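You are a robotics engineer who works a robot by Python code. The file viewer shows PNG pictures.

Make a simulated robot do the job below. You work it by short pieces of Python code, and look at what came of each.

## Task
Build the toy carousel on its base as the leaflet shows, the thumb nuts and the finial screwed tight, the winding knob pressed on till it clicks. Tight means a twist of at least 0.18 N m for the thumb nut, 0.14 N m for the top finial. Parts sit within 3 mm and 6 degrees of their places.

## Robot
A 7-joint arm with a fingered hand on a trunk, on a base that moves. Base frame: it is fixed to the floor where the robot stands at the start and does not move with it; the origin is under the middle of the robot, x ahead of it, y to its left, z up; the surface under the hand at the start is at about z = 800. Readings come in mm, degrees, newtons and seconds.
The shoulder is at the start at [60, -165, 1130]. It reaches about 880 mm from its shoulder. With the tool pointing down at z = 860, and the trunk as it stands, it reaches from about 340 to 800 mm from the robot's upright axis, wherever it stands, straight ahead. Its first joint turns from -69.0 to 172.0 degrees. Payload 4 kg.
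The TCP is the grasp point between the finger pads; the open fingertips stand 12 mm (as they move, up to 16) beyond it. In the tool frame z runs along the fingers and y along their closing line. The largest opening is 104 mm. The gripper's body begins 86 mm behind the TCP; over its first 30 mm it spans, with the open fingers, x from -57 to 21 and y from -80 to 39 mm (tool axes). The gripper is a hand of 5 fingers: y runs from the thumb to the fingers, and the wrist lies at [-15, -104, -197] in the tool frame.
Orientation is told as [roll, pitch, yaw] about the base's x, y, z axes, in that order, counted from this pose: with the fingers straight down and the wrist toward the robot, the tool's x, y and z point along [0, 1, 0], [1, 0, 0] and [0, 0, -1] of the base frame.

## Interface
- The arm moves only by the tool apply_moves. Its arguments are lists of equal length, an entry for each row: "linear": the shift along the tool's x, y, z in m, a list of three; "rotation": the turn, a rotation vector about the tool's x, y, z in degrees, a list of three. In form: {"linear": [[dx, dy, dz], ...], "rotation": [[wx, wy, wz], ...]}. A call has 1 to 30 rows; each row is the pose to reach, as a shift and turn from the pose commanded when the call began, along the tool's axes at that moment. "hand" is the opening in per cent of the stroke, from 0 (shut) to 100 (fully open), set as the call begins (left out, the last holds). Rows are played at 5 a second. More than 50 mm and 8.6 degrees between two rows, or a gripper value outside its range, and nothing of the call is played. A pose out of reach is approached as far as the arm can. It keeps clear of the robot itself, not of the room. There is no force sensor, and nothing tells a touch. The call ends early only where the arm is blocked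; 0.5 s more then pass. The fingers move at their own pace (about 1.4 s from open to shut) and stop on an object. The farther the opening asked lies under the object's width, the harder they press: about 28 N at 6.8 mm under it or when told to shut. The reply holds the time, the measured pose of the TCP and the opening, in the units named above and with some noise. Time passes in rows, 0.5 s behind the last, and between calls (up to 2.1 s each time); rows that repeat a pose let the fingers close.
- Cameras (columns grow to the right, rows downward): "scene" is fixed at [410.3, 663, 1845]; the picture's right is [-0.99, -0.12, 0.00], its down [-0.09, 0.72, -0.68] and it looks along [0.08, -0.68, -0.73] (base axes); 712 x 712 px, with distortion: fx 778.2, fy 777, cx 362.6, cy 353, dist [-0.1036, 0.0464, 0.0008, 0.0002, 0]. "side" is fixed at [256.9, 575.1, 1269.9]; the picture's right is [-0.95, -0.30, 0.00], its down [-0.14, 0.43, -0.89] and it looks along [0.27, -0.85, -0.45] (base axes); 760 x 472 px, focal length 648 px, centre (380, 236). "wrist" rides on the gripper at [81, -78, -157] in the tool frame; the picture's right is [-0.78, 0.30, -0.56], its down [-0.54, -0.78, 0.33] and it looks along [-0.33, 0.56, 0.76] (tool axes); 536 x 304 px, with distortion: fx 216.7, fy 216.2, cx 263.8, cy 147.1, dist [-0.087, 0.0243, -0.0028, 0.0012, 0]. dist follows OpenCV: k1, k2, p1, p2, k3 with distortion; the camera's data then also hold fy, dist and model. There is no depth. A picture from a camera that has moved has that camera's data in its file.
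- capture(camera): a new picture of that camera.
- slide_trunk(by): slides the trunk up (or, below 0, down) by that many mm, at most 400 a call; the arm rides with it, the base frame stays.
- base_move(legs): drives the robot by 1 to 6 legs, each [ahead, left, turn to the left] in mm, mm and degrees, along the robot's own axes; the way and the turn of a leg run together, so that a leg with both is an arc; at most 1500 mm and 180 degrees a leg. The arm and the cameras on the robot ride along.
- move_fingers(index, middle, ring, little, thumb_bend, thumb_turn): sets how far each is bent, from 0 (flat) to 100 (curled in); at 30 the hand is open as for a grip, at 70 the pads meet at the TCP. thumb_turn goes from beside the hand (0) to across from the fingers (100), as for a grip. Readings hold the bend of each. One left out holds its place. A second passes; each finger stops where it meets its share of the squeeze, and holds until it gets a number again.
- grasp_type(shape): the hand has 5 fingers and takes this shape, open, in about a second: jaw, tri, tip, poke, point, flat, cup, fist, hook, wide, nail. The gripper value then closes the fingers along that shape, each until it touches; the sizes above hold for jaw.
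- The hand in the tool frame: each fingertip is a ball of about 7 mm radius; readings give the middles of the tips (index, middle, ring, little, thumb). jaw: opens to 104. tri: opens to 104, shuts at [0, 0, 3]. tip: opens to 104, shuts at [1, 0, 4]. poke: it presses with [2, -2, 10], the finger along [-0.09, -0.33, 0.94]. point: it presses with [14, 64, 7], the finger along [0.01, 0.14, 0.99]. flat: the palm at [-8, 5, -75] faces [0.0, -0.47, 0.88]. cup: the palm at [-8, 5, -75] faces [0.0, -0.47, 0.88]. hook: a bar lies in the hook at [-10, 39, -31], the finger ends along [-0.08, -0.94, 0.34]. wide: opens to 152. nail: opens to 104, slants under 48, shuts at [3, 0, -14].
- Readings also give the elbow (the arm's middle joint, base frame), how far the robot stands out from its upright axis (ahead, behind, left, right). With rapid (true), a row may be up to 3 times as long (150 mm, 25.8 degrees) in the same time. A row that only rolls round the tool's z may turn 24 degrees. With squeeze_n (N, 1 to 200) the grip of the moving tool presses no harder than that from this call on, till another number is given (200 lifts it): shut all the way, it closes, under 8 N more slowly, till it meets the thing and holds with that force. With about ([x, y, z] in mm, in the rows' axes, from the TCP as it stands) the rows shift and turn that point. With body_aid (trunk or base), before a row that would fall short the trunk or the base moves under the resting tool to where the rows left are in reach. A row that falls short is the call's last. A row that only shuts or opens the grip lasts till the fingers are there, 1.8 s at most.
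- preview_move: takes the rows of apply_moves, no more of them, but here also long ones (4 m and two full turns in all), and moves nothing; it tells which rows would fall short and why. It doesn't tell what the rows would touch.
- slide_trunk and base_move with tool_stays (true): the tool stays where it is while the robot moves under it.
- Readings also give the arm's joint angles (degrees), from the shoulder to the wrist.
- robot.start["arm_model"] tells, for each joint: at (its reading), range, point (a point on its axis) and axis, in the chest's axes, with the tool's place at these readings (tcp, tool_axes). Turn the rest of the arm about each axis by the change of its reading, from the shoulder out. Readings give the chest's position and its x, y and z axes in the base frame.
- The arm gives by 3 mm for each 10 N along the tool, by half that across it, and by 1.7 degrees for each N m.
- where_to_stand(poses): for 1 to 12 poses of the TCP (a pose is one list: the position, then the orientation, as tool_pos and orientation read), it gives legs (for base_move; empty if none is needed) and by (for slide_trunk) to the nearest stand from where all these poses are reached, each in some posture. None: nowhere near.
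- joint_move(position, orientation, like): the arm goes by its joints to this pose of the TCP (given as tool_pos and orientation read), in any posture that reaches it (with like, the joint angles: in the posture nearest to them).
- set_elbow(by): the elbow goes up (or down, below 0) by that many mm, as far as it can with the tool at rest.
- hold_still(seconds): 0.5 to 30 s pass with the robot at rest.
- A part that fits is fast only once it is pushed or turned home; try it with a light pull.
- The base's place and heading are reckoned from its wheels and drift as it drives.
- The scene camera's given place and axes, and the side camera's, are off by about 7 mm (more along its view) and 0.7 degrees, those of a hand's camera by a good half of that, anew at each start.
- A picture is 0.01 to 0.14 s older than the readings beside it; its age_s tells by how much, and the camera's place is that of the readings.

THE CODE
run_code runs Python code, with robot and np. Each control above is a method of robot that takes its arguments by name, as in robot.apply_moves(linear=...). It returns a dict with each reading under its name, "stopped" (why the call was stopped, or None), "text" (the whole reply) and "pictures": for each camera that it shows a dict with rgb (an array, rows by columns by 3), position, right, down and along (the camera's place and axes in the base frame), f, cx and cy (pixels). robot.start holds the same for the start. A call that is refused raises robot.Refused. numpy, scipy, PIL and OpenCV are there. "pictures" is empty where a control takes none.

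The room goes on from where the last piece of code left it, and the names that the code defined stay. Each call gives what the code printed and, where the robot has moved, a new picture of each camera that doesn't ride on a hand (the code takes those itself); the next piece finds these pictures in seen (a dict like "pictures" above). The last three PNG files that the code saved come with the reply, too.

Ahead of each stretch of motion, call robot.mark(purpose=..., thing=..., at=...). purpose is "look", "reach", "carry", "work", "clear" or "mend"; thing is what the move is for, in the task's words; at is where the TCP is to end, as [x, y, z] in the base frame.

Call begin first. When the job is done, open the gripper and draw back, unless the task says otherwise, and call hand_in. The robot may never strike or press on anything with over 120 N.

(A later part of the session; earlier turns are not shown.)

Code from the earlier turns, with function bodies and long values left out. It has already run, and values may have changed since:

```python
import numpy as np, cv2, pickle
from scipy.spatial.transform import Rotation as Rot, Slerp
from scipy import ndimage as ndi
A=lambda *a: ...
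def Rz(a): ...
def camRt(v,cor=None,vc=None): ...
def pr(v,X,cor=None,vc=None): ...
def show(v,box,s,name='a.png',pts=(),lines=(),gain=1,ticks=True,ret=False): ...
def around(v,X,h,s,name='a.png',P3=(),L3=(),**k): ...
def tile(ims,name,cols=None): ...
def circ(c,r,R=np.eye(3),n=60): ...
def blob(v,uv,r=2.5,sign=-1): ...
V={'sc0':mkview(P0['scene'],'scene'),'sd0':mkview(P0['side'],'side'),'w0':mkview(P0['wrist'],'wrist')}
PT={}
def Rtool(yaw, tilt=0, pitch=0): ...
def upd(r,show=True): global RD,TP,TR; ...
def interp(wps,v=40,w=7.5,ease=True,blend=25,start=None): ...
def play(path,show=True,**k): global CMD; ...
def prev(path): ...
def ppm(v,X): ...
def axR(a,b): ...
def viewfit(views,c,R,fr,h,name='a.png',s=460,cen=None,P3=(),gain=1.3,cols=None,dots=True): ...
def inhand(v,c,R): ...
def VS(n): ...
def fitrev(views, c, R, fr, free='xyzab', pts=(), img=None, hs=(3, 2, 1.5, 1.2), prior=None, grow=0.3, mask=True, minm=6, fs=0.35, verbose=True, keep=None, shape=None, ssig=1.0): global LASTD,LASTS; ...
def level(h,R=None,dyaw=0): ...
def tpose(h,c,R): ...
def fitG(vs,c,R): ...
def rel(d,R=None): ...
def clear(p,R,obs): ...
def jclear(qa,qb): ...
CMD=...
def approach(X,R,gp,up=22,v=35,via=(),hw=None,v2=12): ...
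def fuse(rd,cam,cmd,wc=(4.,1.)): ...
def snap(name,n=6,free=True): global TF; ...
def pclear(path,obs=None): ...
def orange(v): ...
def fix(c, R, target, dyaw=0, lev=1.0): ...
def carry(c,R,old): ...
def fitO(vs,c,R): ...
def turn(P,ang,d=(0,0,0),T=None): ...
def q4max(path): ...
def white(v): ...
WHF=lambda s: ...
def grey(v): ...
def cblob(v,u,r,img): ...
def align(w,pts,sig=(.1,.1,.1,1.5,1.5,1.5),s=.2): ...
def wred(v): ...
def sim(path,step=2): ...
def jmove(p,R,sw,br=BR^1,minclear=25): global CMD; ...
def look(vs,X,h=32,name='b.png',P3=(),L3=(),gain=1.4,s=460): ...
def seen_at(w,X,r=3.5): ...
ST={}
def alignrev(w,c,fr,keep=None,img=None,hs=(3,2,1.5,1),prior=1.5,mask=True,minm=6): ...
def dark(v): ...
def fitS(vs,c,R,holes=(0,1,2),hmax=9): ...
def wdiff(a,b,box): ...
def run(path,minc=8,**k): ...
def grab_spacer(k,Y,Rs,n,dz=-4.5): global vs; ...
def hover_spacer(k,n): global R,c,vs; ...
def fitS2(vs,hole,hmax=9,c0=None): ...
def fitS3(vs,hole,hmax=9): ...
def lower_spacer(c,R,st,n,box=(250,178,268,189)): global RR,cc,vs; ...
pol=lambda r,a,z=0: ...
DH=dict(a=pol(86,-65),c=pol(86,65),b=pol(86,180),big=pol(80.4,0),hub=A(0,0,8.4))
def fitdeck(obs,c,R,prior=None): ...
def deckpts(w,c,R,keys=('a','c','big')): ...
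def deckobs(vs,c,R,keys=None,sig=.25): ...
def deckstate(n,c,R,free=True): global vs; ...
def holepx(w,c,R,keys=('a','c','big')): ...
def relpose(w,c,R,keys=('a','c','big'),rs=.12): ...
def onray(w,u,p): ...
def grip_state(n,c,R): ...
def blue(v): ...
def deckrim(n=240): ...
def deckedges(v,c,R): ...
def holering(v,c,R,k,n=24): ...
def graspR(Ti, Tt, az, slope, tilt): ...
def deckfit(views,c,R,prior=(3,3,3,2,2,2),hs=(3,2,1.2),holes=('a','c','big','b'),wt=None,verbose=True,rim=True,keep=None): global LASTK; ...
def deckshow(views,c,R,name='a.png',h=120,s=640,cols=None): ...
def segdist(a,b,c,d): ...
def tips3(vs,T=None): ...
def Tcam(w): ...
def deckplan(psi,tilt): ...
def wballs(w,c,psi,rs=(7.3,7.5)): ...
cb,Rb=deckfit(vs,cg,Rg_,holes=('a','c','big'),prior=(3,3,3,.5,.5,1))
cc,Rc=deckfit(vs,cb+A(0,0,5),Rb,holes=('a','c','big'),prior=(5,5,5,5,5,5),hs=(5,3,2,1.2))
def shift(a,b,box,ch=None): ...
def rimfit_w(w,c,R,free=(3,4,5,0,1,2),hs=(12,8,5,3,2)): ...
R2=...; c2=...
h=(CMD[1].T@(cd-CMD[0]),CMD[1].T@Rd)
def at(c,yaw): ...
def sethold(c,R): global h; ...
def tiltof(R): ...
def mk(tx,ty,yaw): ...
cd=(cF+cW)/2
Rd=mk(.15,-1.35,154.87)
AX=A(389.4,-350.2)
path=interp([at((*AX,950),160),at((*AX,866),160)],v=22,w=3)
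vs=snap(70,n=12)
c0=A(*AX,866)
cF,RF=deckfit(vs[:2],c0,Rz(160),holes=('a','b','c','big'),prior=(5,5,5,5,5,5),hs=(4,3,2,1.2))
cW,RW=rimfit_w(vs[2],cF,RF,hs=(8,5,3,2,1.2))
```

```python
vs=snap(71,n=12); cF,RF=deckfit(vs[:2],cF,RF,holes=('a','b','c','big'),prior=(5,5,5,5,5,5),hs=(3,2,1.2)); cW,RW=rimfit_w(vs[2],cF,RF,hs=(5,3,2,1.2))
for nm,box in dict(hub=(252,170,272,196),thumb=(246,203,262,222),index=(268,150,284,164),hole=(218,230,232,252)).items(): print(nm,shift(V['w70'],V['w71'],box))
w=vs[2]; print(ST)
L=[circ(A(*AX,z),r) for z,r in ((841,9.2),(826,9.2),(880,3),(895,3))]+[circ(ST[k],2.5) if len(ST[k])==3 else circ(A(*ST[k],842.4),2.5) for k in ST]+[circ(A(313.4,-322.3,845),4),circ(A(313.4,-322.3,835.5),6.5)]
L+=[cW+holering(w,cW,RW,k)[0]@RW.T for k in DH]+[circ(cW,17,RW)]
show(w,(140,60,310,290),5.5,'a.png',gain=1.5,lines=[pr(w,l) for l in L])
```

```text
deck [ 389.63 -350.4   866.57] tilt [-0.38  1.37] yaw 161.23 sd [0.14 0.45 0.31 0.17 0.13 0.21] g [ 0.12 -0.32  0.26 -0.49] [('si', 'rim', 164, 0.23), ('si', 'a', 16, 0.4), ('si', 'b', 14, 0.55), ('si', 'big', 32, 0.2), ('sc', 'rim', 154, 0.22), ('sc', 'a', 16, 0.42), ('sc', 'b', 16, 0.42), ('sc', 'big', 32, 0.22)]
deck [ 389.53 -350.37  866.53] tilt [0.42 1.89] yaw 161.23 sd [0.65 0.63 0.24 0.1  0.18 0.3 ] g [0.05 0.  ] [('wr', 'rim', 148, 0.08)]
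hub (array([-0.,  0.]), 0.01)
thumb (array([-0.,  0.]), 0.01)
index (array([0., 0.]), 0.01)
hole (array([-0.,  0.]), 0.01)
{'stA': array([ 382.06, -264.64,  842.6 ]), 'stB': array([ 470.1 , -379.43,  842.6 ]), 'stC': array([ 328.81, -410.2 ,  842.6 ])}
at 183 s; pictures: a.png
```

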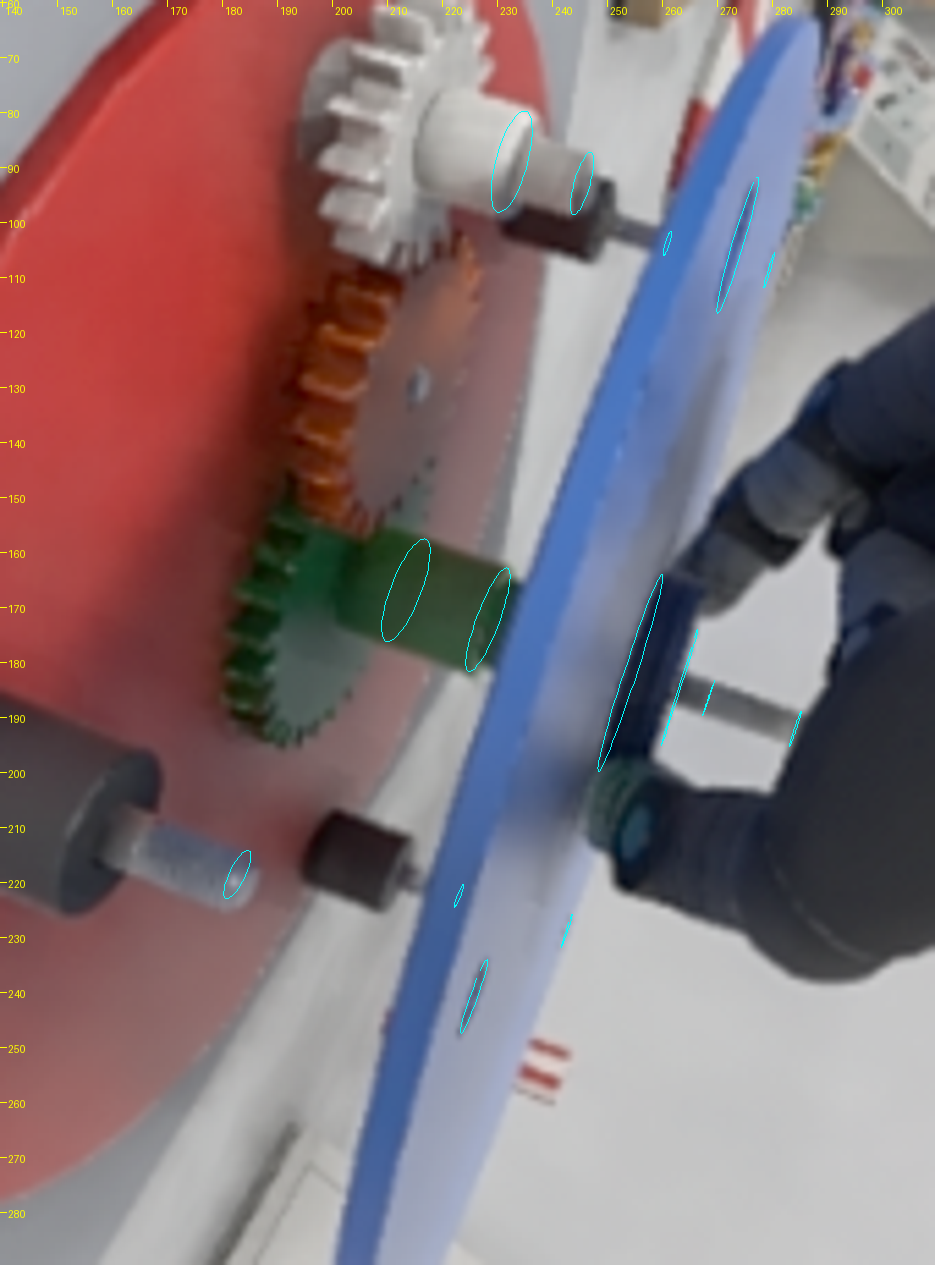

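```python
sethold((cF+cW)/2,mk(.25,1.75,161.23))
path=interp([at((*AX,849.5),159.95)],v=5,w=1); print(len(path)); play(path); print(RD['fingertips'],RD['bend'])
def deckcheck(n,z):
    global vs,cF,RF,cW,RW
    vs=snap(n,n=12); c0=A(*AX,z); cF,RF=deckfit(vs[:2],c0,Rz(160),holes=('a','b','c','big'),prior=(3,3,3,3,3,3),hs=(3,2,1.2)); cW,RW=rimfit_w(vs[2],cF,RF,hs=(8,5,3,2,1.2)); w=vs[2]; print('camT-CMD',w['T'][0]-CMD[0])
    L=[circ(A(*AX,z),r) for z,r in ((835,9.2),(826,9.2),(880,3),(865,3))]+[circ(ST[k]-A(0,0,d),2.5) for k in ST for d in (0,10)]+[circ(A(313.4,-322.3,845),4),circ(A(313.4,-322.3,835.5),6.5)]
    L+=[cW+holering(w,cW,RW,k)[0]@RW.T for k in DH]+[circ(cW,17,RW)]
    tile([show(w,(165,80,300,270),5.5,gain=1.5,ret=True),show(w,(165,80,300,270),5.5,gain=1.5,lines=[pr(w,l) for l in L],ret=True)],'a.png')
    ims=[around(v,ST[k],12,14,ret=True,gain=1.5,L3=[circ(ST[k],2.5),cF+holering(v,cF,RF,hk)[0]@RF.T],ticks=False) for v in vs[:2] for k,hk in (('stA','a'),('stB','b'))]
    tile(ims,'b.png')
deckcheck(72,849.5)
```

```text
5
t 183.9 pos [ 385.7 -351.8  859. ] ori [-61.1  -0.6  87. ] err [-0.59 -0.82  0.33] [ 0.15 -0.07 -0.18] w 28.3 cz 1251.5 q [  20  100 -103  106   51   57  -72] 
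[[0.5, 21.9, 3.8], [-8.9, -2.1, -58.9], [-25.2, -3.8, -64.8], [-36.7, -6.0, -69.8], [0.5, -21.0, 3.1]] [58.0, 100.0, 100.0, 100.0, 59.0, 100.0]
deck [ 389.08 -350.9   849.33] tilt [-0.92 -0.35] yaw 160.05 sd [0.14 0.46 0.34 0.18 0.14 0.21] g [ 0.1  -0.39  0.31 -0.44] [('si', 'rim', 138, 0.29), ('si', 'a', 16, 0.33), ('si', 'b', 14, 0.5), ('si', 'big', 32, 0.23), ('sc', 'rim', 171, 0.21), ('sc', 'a', 16, 0.29), ('sc', 'b', 16, 0.43), ('sc', 'big', 32, 0.21)]
deck [ 389.14 -350.72  850.17] tilt [0.05 0.17] yaw 160.06 sd [0.67 0.61 0.23 0.1  0.18 0.3 ] g [0.06 0.  ] [('wr', 'rim', 139, 0.08)]
camT-CMD [-0.26  0.21  0.51]
at 184 s; pictures: scene, side, a.png, b.png
```

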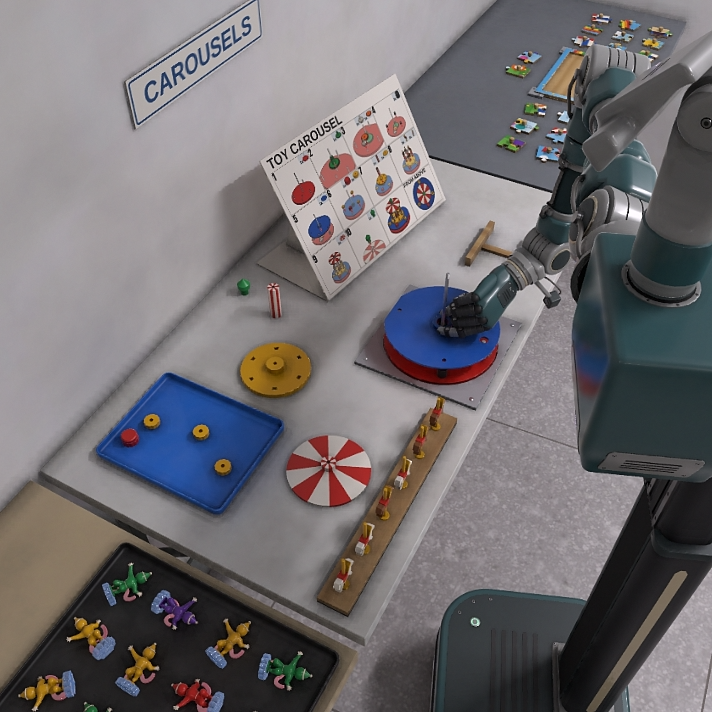

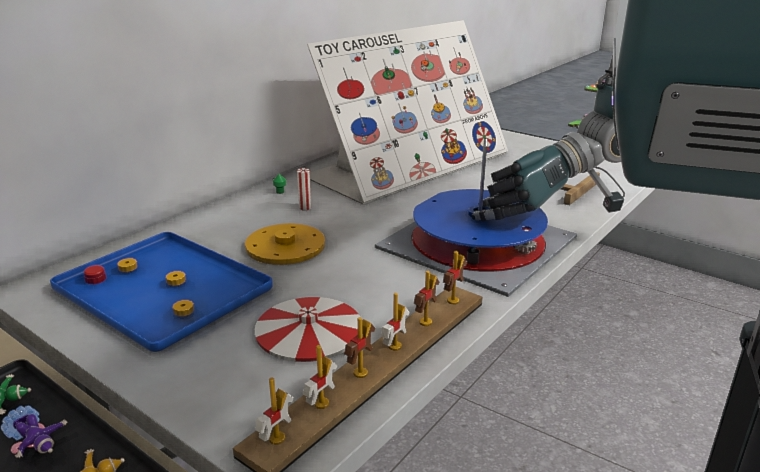

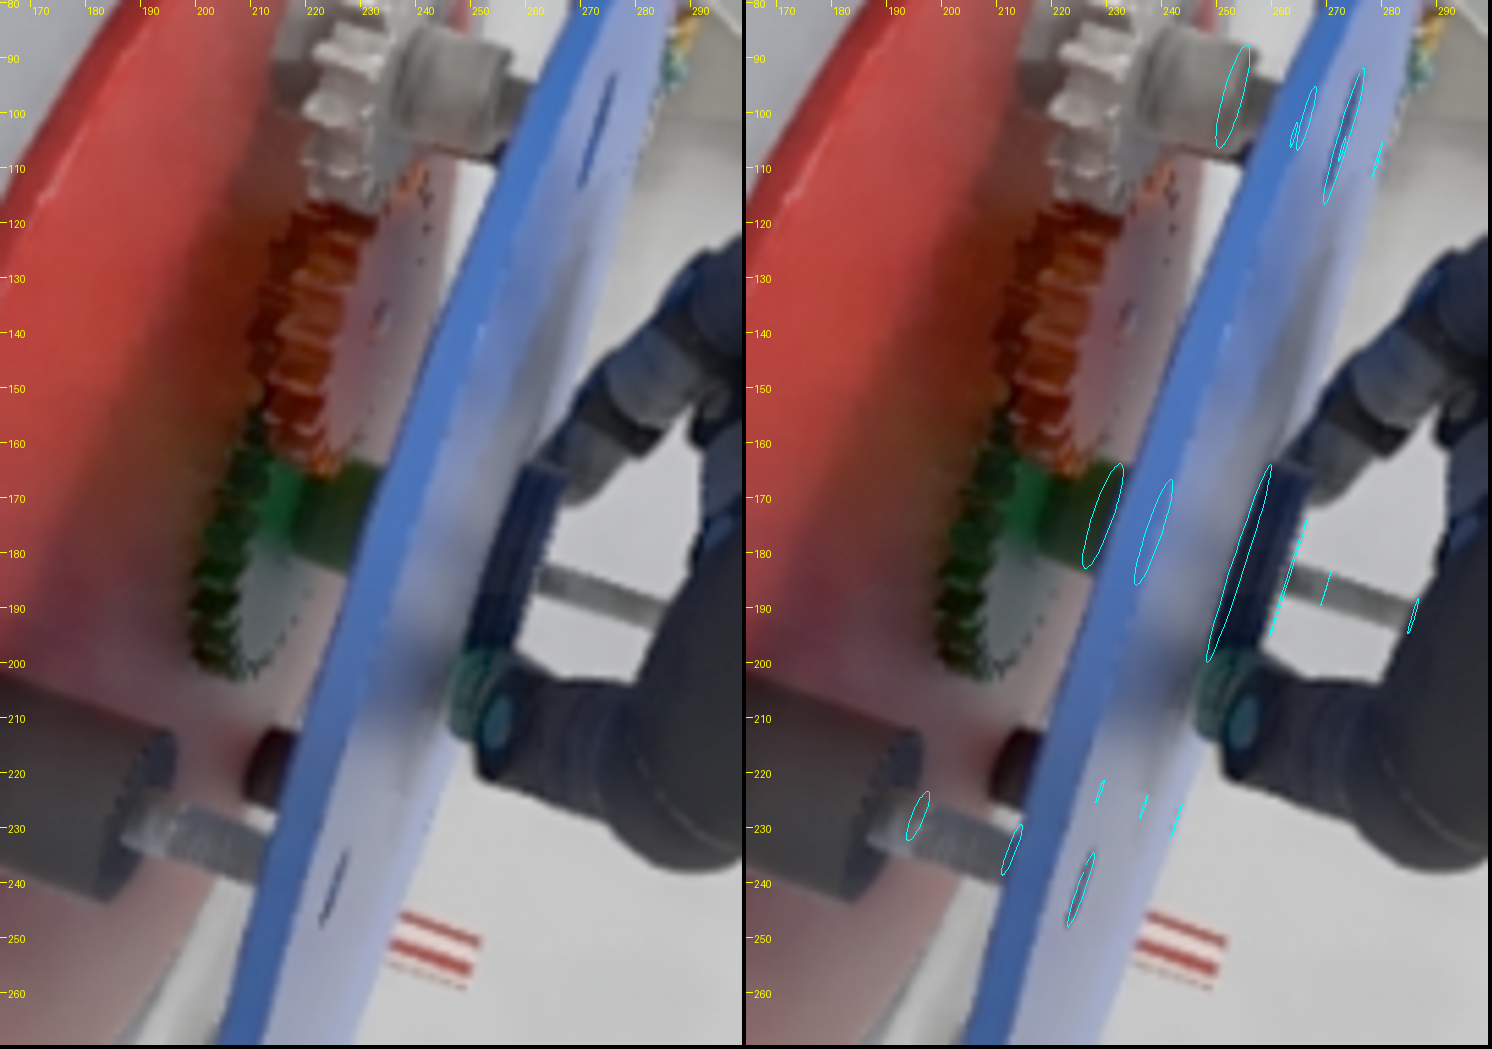

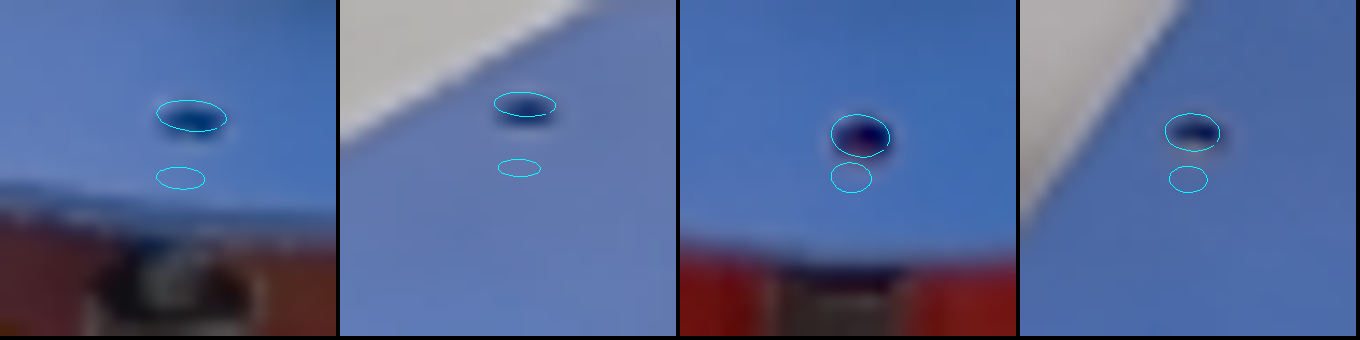

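```python
p0=CMD[0]+A(.3,.5,0)
play([(p0+A(0,0,-1),CMD[1]),(p0+A(0,0,-3.5),CMD[1]),(p0+A(0,0,-6),CMD[1]),(p0+A(0,0,-9),CMD[1])]); print(RD['fingertips'],RD['bend'])
deckcheck(73,840.5)
for nm,box in dict(thumb=(246,203,262,222),index=(268,150,284,164),hole=(218,230,232,252)).items(): print(nm,shift(V['w72'],V['w73'],box))
```

```text
t 185.0 pos [ 386.9 -351.1  850.8] ori [-61.1  -0.6  87. ] err [ 0.31 -0.62  1.13] [ 0.15 -0.07 -0.18] w 28.3 cz 1251.4 q [  20   98 -103  105   51   57  -73] 
[[0.5, 21.9, 3.8], [-8.9, -2.1, -58.9], [-25.2, -3.8, -64.8], [-36.7, -6.0, -69.8], [0.5, -21.0, 3.1]] [58.0, 100.0, 100.0, 100.0, 59.0, 100.0]
deck [ 389.96 -350.57  840.11] tilt [-1.26 -0.58] yaw 160.15 sd [0.16 0.49 0.37 0.17 0.15 0.17] g [0.22 0.25 0.41 0.02] [('si', 'rim', 120, 0.22), ('si', 'a', 16, 0.52), ('si', 'b', 16, 0.54), ('si', 'big', 30, 0.57), ('sc', 'rim', 123, 0.18), ('sc', 'a', 16, 0.21), ('sc', 'b', 16, 0.41), ('sc', 'big', 32, 0.36)]
deck [ 389.63 -350.39  840.8 ] tilt [-0.36  0.3 ] yaw 160.16 sd [0.63 0.61 0.24 0.11 0.21 0.3 ] g [0.03 0.  ] [('wr', 'rim', 112, 0.15)]
camT-CMD [-0.    0.1   0.19]
thumb (array([-0.07,  0.  ]), 0.05)
index (array([0.  , 0.04]), 0.04)
hole (array([-2.06,  2.63]), 0.94)
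at 185 s; pictures: scene, side, a.png, b.png
```

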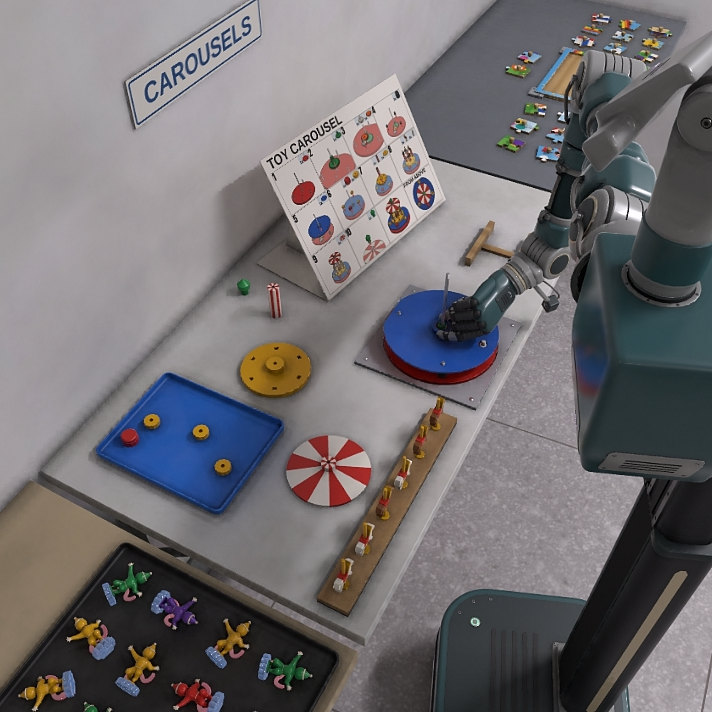

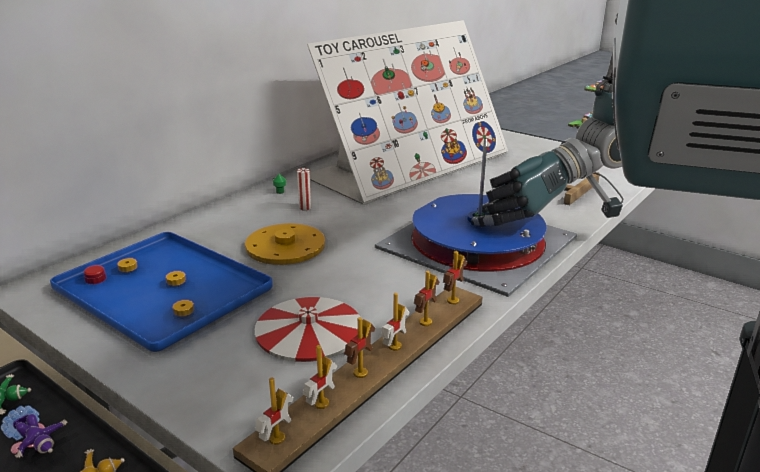

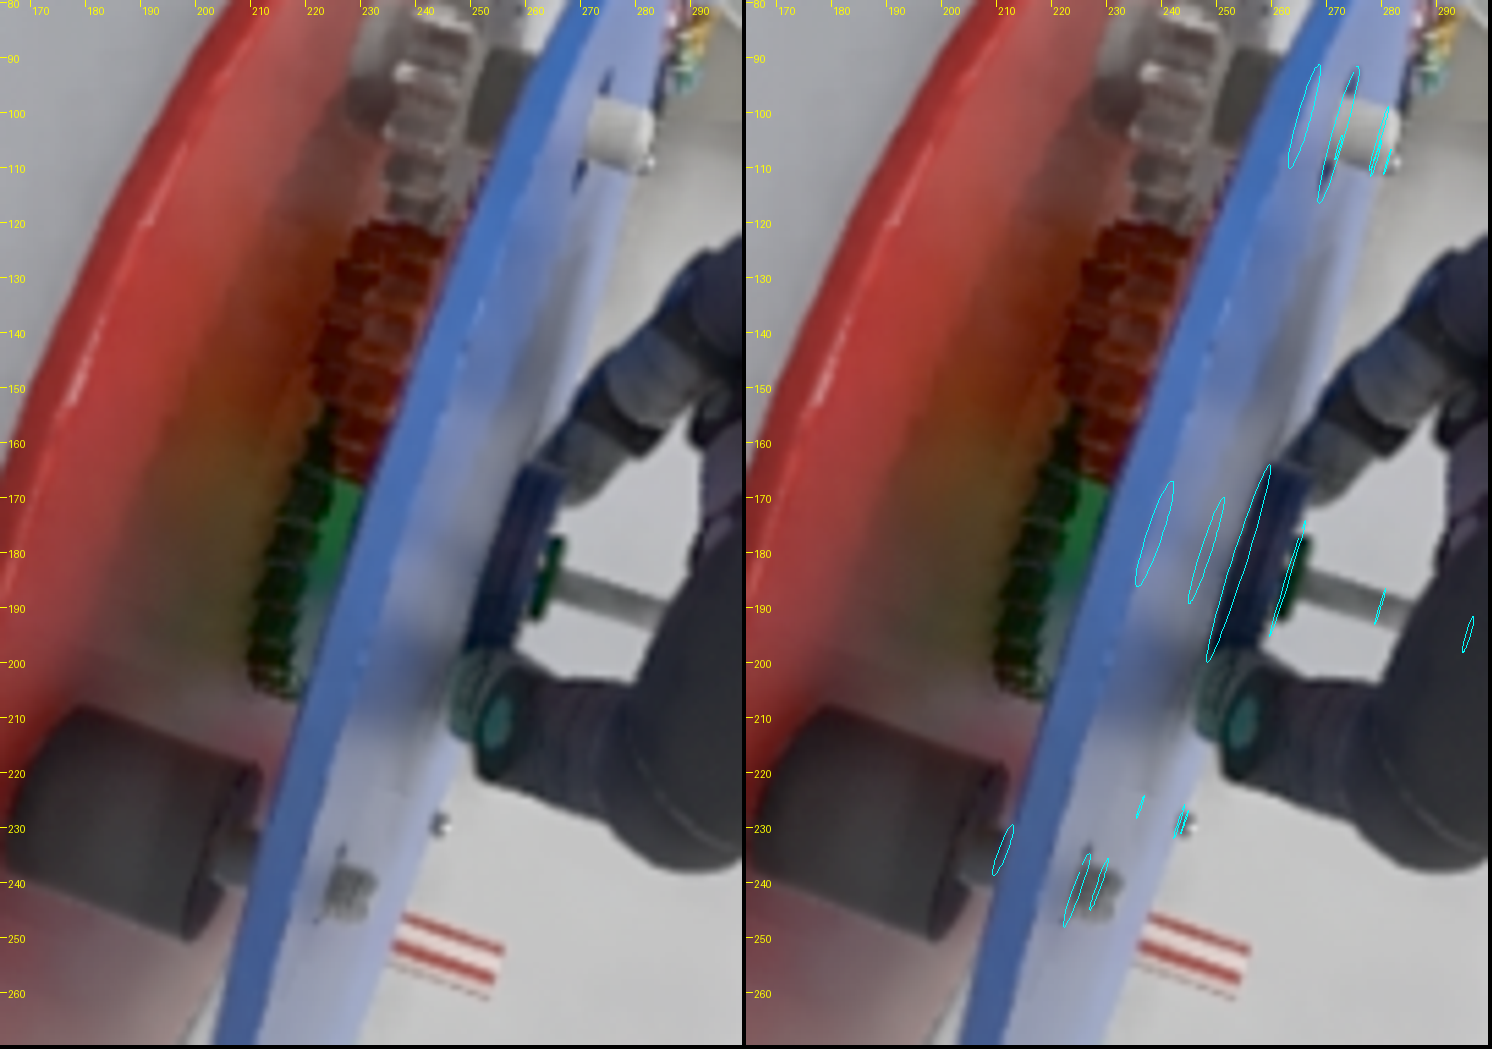

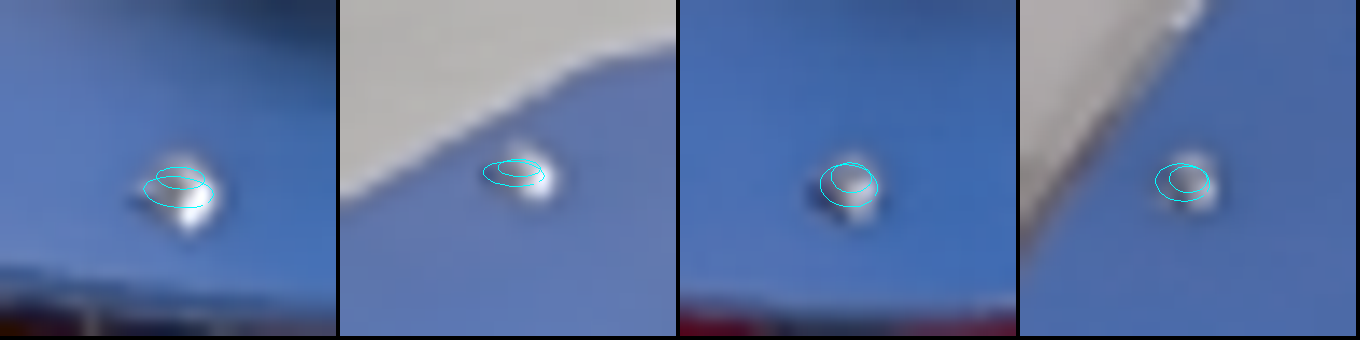

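```python
p0=CMD[0]
play([(p0+A(0,0,-2.5),CMD[1]),(p0+A(0,0,-5),CMD[1]),(p0+A(0,0,-7),CMD[1]),(p0+A(0,0,-8.3),CMD[1])]); print(RD['fingertips'],RD['bend'])
deckcheck(74,833)
for nm,box in dict(thumb=(246,203,262,222),index=(268,150,284,164)).items(): print(nm,shift(V['w73'],V['w74'],box))
# earlier wrist views of nuts and knob
ims=[]
for k in ('n1','n2','n3'):
    best=[]
    for n,v in V.items():
        if v['cam']!='wrist': continue
        u=pr(v,PT[k]); d=(PT[k]-camRt(v)[1])@camRt(v)[0][:,2]
        if d>50 and 30<u[0]<300 and 25<u[1]<280: best.append((d,n))
    for d,n in sorted(best)[:3]:
        v=V[n]; hh=int(22*ppm(v,PT[k])); ims.append(around(v,PT[k]-A(0,0,5),hh,380/(2*hh),ret=True,gain=1.3,ticks=False)); print(k,n,round(d))
tile(ims,'c.png',3)
```

```text
t 186.1 pos [ 386.4 -350.9  841.6] ori [-61.3  -0.6  86.9] err [-0.19 -0.42  0.23] [ 0.14 -0.27 -0.29] w 28.7 cz 1251.5 q [  20   97 -104  104   52   58  -73] 
[[0.2, 21.6, 4.2], [-8.9, -2.1, -58.9], [-25.2, -3.8, -64.8], [-36.7, -6.0, -69.8], [0.5, -21.0, 3.1]] [58.0, 100.0, 100.0, 100.0, 59.0, 100.0]
deck [ 389.36 -350.8   833.56] tilt [-0.88 -0.99] yaw 160.08 sd [0.17 0.54 0.41 0.19 0.17 0.19] g [0.18 0.11 0.3  0.12] [('si', 'rim', 119, 0.21), ('si', 'a', 13, 0.64), ('si', 'big', 27, 0.28), ('sc', 'rim', 104, 0.17), ('sc', 'a', 16, 0.48), ('sc', 'b', 16, 0.26), ('sc', 'big', 31, 0.3)]
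deck [ 389.51 -350.04  833.29] tilt [-0.21 -0.12] yaw 160.09 sd [0.64 0.64 0.25 0.12 0.22 0.3 ] g [-0.2  0. ] [('wr', 'rim', 101, 0.19)]
camT-CMD [0.06 0.28 0.33]
thumb (array([0.02, 0.07]), 0.05)
index (array([ 0.09, -0.01]), 0.12)
n1 w35 209
n1 w34 224
n1 w40 232
n2 w35 170
n2 w23 171
n2 w22 177
n3 w35 112
n3 w34 128
n3 w13 131
at 186 s; pictures: scene, side, a.png, b.png, c.png
```

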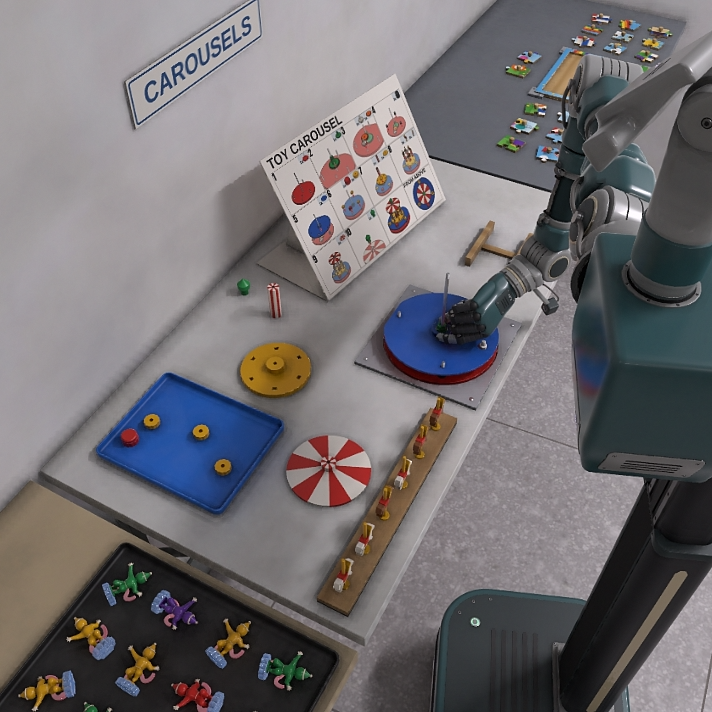

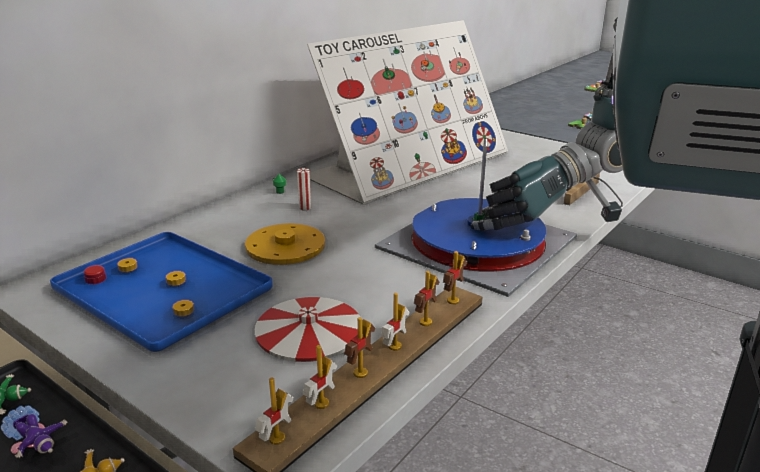

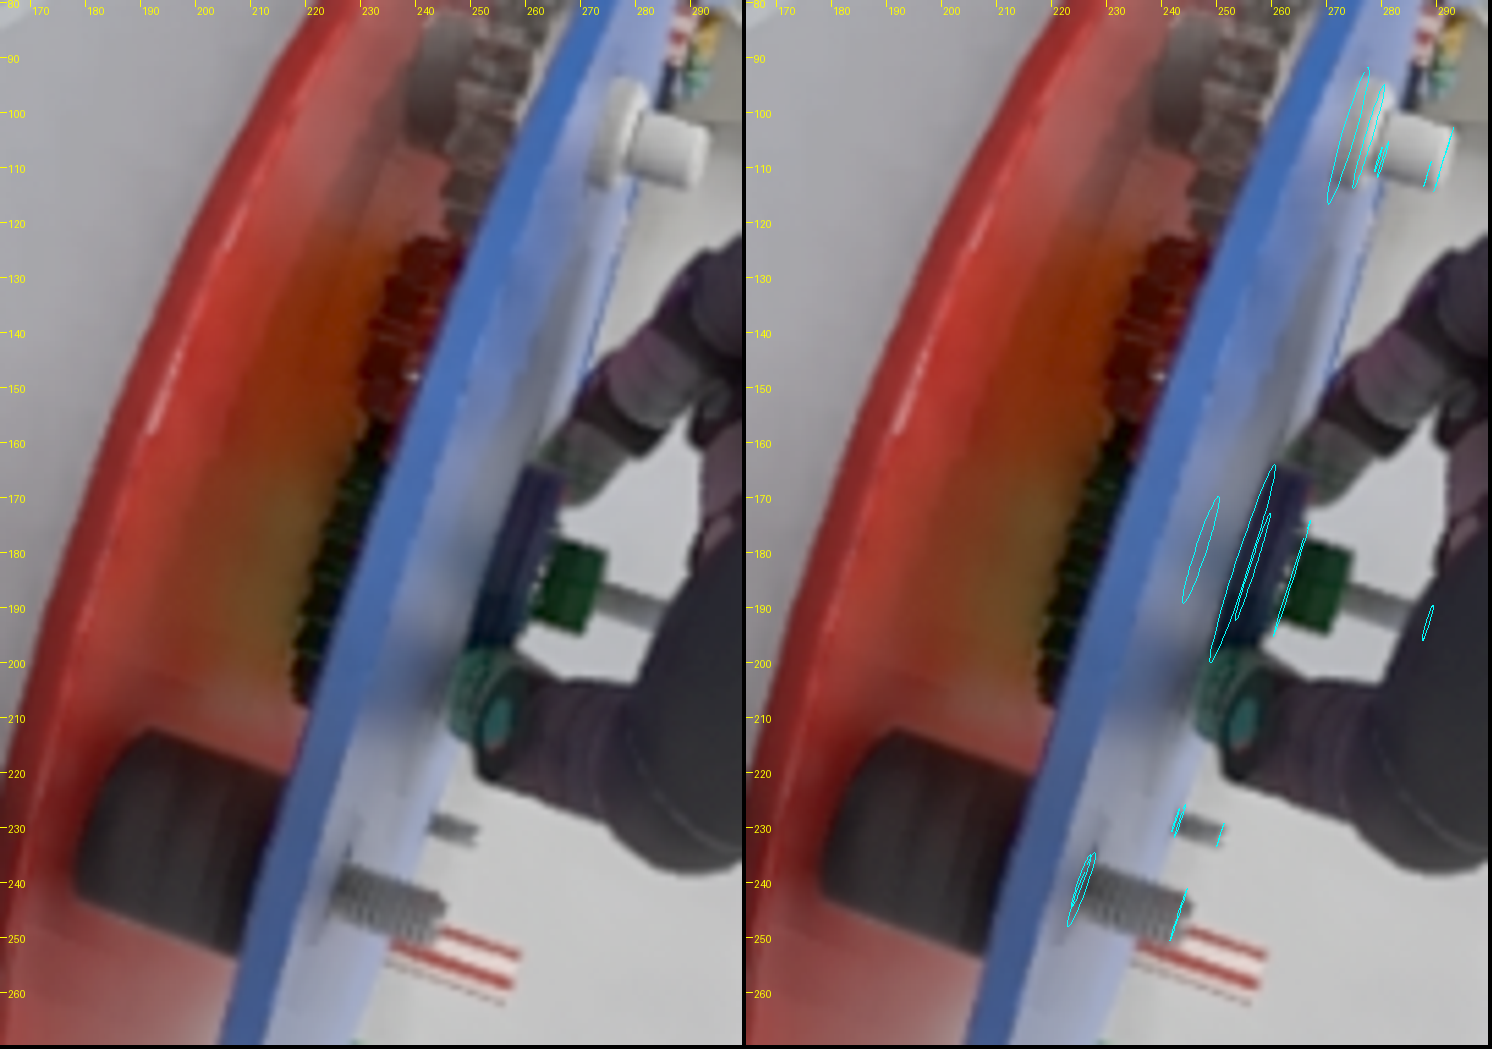

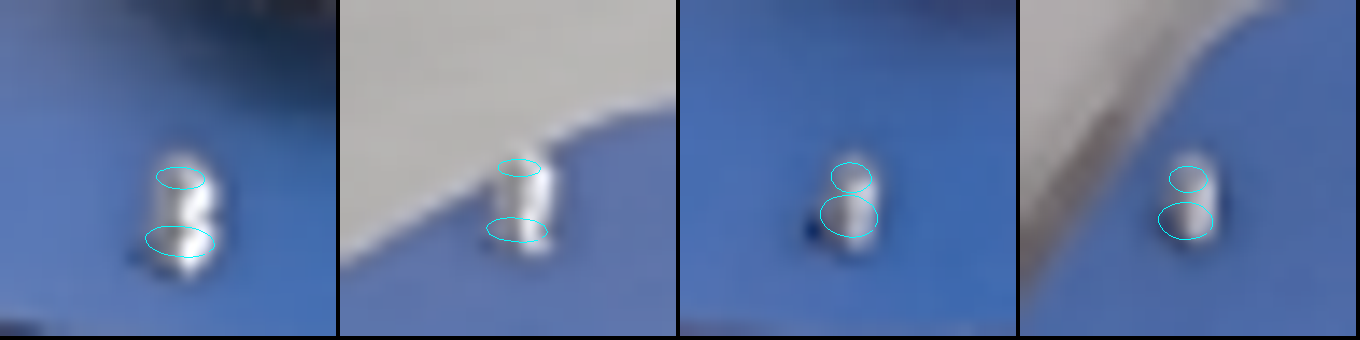

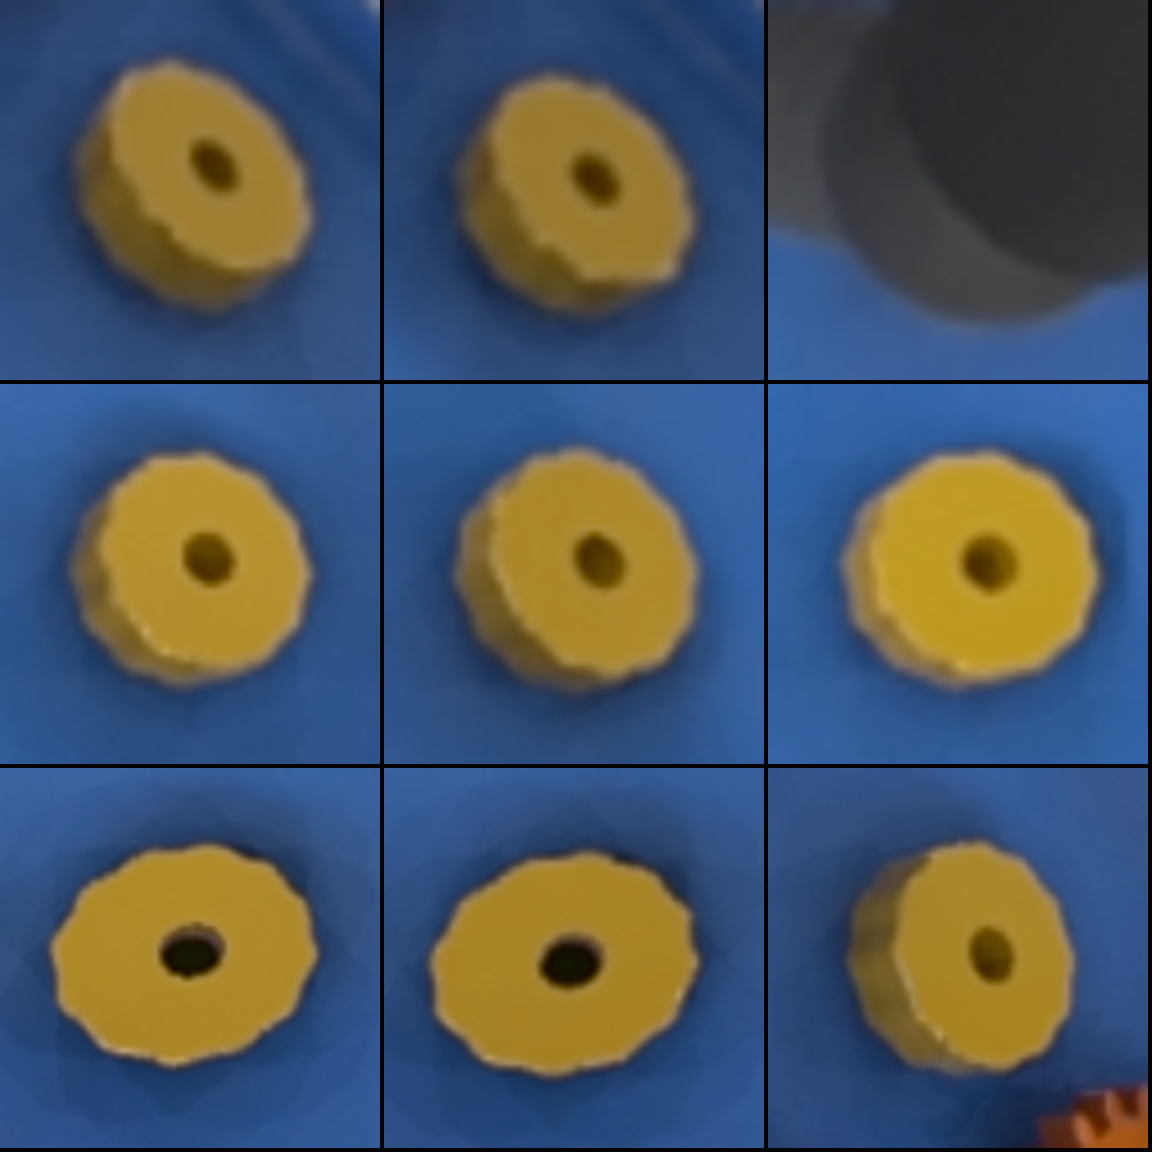

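```python
w=snap(75,n=30)[2]
w70=V['w71']
tile([show(w,(220,228,256,260),18,ret=True,gain=1.2),show(w70,(154,200,190,232),18,ret=True,gain=1.2)],'a.png')
for v,zs in ((w,np.arange(833.5,843,.1)),(w70,np.arange(830,843,.1))):
    X=np.c_[np.full(len(zs),328.8),np.full(len(zs),-410.6),zs]; d=camRt(v)[1]-X[0]; d[2]=0; d/=np.linalg.norm(d); s=np.cross(d,[0,0,1]); I=0
    for o in (-1,-.5,0,.5,1):
        U=pr(v,X+2.6*d+o*s); I=I+ndi.map_coordinates(v['rgb'].astype(float).mean(2),[U[:,1],U[:,0]],order=3)/5
    I=I-ndi.gaussian_filter1d(I,12); ps=np.arange(.7,3.2,.05); a=[abs((I*np.hanning(len(I))*np.exp(2j*np.pi*zs/p)).sum()) for p in ps]; print(ppm(v,X[0]),[(round(ps[i],2),round(a[i],1)) for i in np.argsort(a)[::-1][:4]])
K=A(885,-56.7,821); best=[]
for n,v in V.items():
    if v['cam']!='wrist': continue
    u=pr(v,K); d=(K-camRt(v)[1])@camRt(v)[0][:,2]
    if d>50 and 20<u[0]<290 and 20<u[1]<280: best.append((d,n))
ims=[]
for d,n in sorted(best)[:8]:
    v=V[n]; hh=int(24*ppm(v,K)); ims.append(around(v,K-A(0,0,6),hh,330/(2*hh),ret=True,gain=1.4,ticks=False,P3=[K])); print(n,round(d))
tile(ims,'b.png',4)
```

```text
1.918156513622478 [(np.float64(1.3), np.float64(37.8)), (np.float64(1.25), np.float64(36.6)), (np.float64(1.35), np.float64(36.0)), (np.float64(1.4), np.float64(32.5))]
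1.856414426843518 [(np.float64(3.15), np.float64(84.0)), (np.float64(3.1), np.float64(82.6)), (np.float64(3.05), np.float64(80.6)), (np.float64(3.0), np.float64(78.1))]
w34 207
w40 239
w23 257
w22 260
w12 320
w2 387
w11 497
w1 513
at 186 s; pictures: a.png, b.png
```

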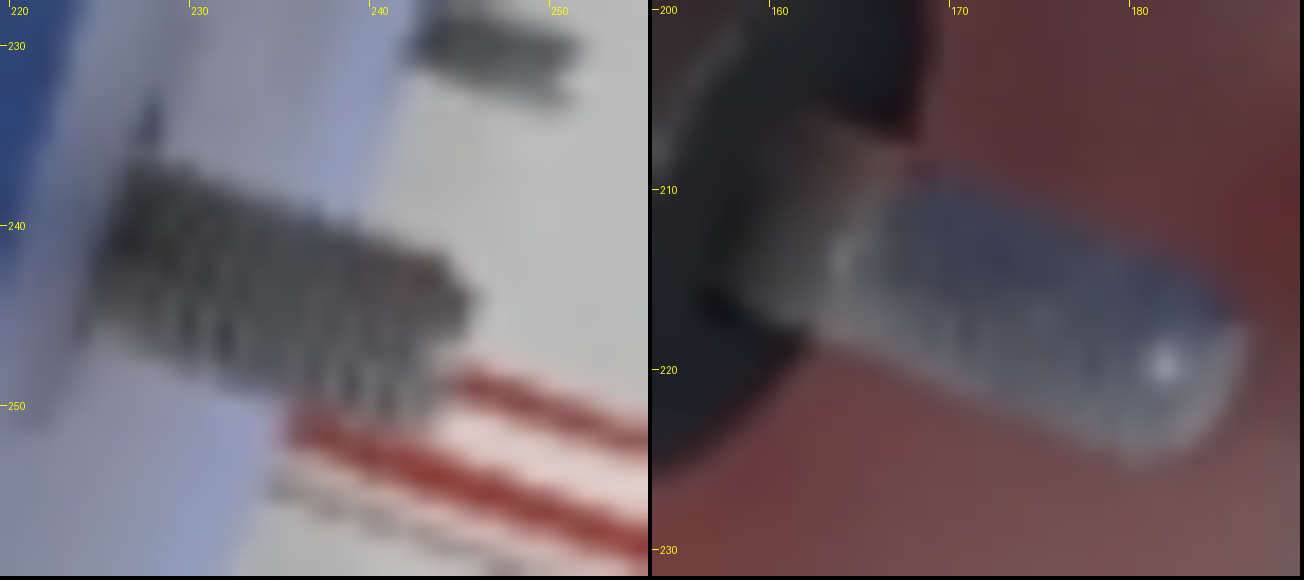

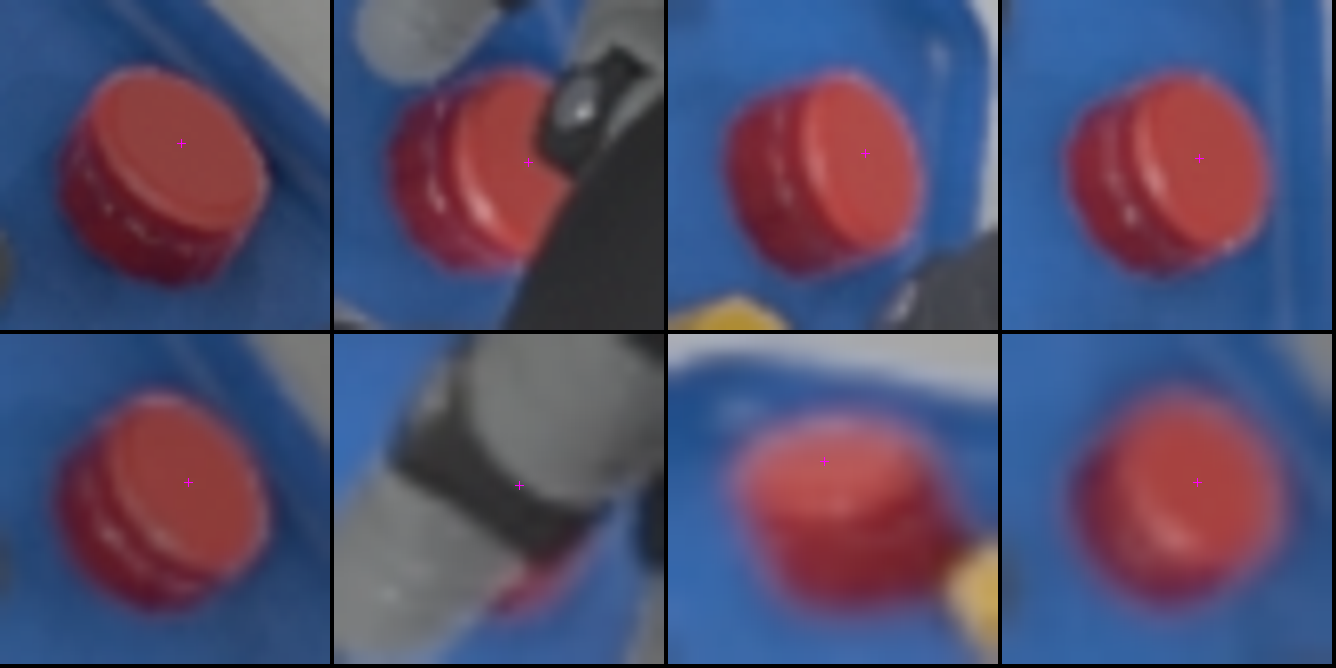

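```python
def red(v): a=v['rgb'].astype(float); return a[...,0]-a[...,2]
KF=lambda s:[(s[0],0,s[0],s[1]),(s[2],s[1],s[2],s[3])]
views=[V['sd75'],V['sc75'],V['w34'],V['w23'],V['w22'],V['w12']]
ck,Rk=fitrev(views,A(885,-56.7,806.5),np.eye(3),KF,free='xyz',img=red,shape=[13.5,10,13,15.5],ssig=2,mask=False); KS=LASTS.copy()
viewfit(views,ck,Rk,KF(KS),24,'a.png',s=330,cols=3)
def yel(v): a=v['rgb'].astype(float); return (a[...,0]+a[...,1])/2-a[...,2]
NF=lambda s:[(s[0],0,s[0],s[1])]
for k,ws in (('n1',['w35','w34']),('n2',['w35','w23','w22']),('n3',['w35','w34','w13'])):
    c_,_=fitrev([V['sd75'],V['sc75']]+[V[x] for x in ws],PT[k]-A(0,0,10.5),np.eye(3),NF,free='xyz',img=yel,shape=[13,10.5],ssig=2,mask=False,pts=[(V[x],lambda s:A(0,0,s[1]),blob(V[x],pr(V[x],PT[k]),5),.3) for x in ws[:2]])
p0,R0c=CMD
W=[(p0+A(-24,-1,28),R0c),(A(362,-345,955),Rtool(85,-56)),(A(395,-325,1005),Rtool(72,-42)),(A(600,-205,975),Rtool(42,-14)),(A(885,-57,872),Rtool(25,0))]
path=interp(W,v=45); print(len(path)); sim(path); print(pclear(path[3:])); prev(W)
```

```text
fit c [885.99 -57.2  805.11] axis [0. 0.] g [-0.02 -0.01  0.22 -0.04  0.05 -0.04] sd [0.13 0.06 0.19] n [86, 69, 88, 89, 85, 75] med [0.19, 0.04, 0.41, 0.09, 0.45, 0.06] shape [13.75  9.21 12.66 15.7 ]
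fit c [859.   -94.39 808.95] axis [0. 0.] g [ 0.05 -0.01  0.07  0.  ] sd [0.21 0.14 0.27] n [82, 78, 84, 82] med [0.09, 0.21, 0.13, 0.42] shape [12.51  8.83]
fit c [770.81 -83.47 808.6 ] axis [0. 0.] g [-0.02 -0.03  0.08  0.01  0.06] sd [0.08 0.06 0.2 ] n [82, 78, 82, 84, 80] med [0.12, 0.08, 0.2, 0.16, 0.82] shape [12.7   8.72]
fit c [716.76 -20.1  809.24] axis [0. 0.] g [-0.18 -0.19 -0.    0.45 -0.11] sd [0.05 0.04 0.18] n [82, 78, 134, 109, 90] med [0.16, 0.09, 0.6, 0.44, 0.2] shape [12.82  8.57]
20
end q [ 70  17 -79  38  78 -41  -6] min margins [80 14 43  5 86 56 99] elbow-axle 192 elbow end [ 498.3  -208.03 1140.61] err 0.0 {'leaf': 234, 'axle': 2, 'horse': 161}
{'leaf': 245, 'axle': 8, 'horse': 170}
every row is in reach
fingertips at the last pose, as now bent (base frame): [[904.0, -48.0, 868.0], [887.0, -66.0, 931.0], [892.0, -82.0, 937.0], [895.0, -93.0, 942.0], [866.0, -66.0, 869.0]]
at 186 s; pictures: scene, side, a.png
```

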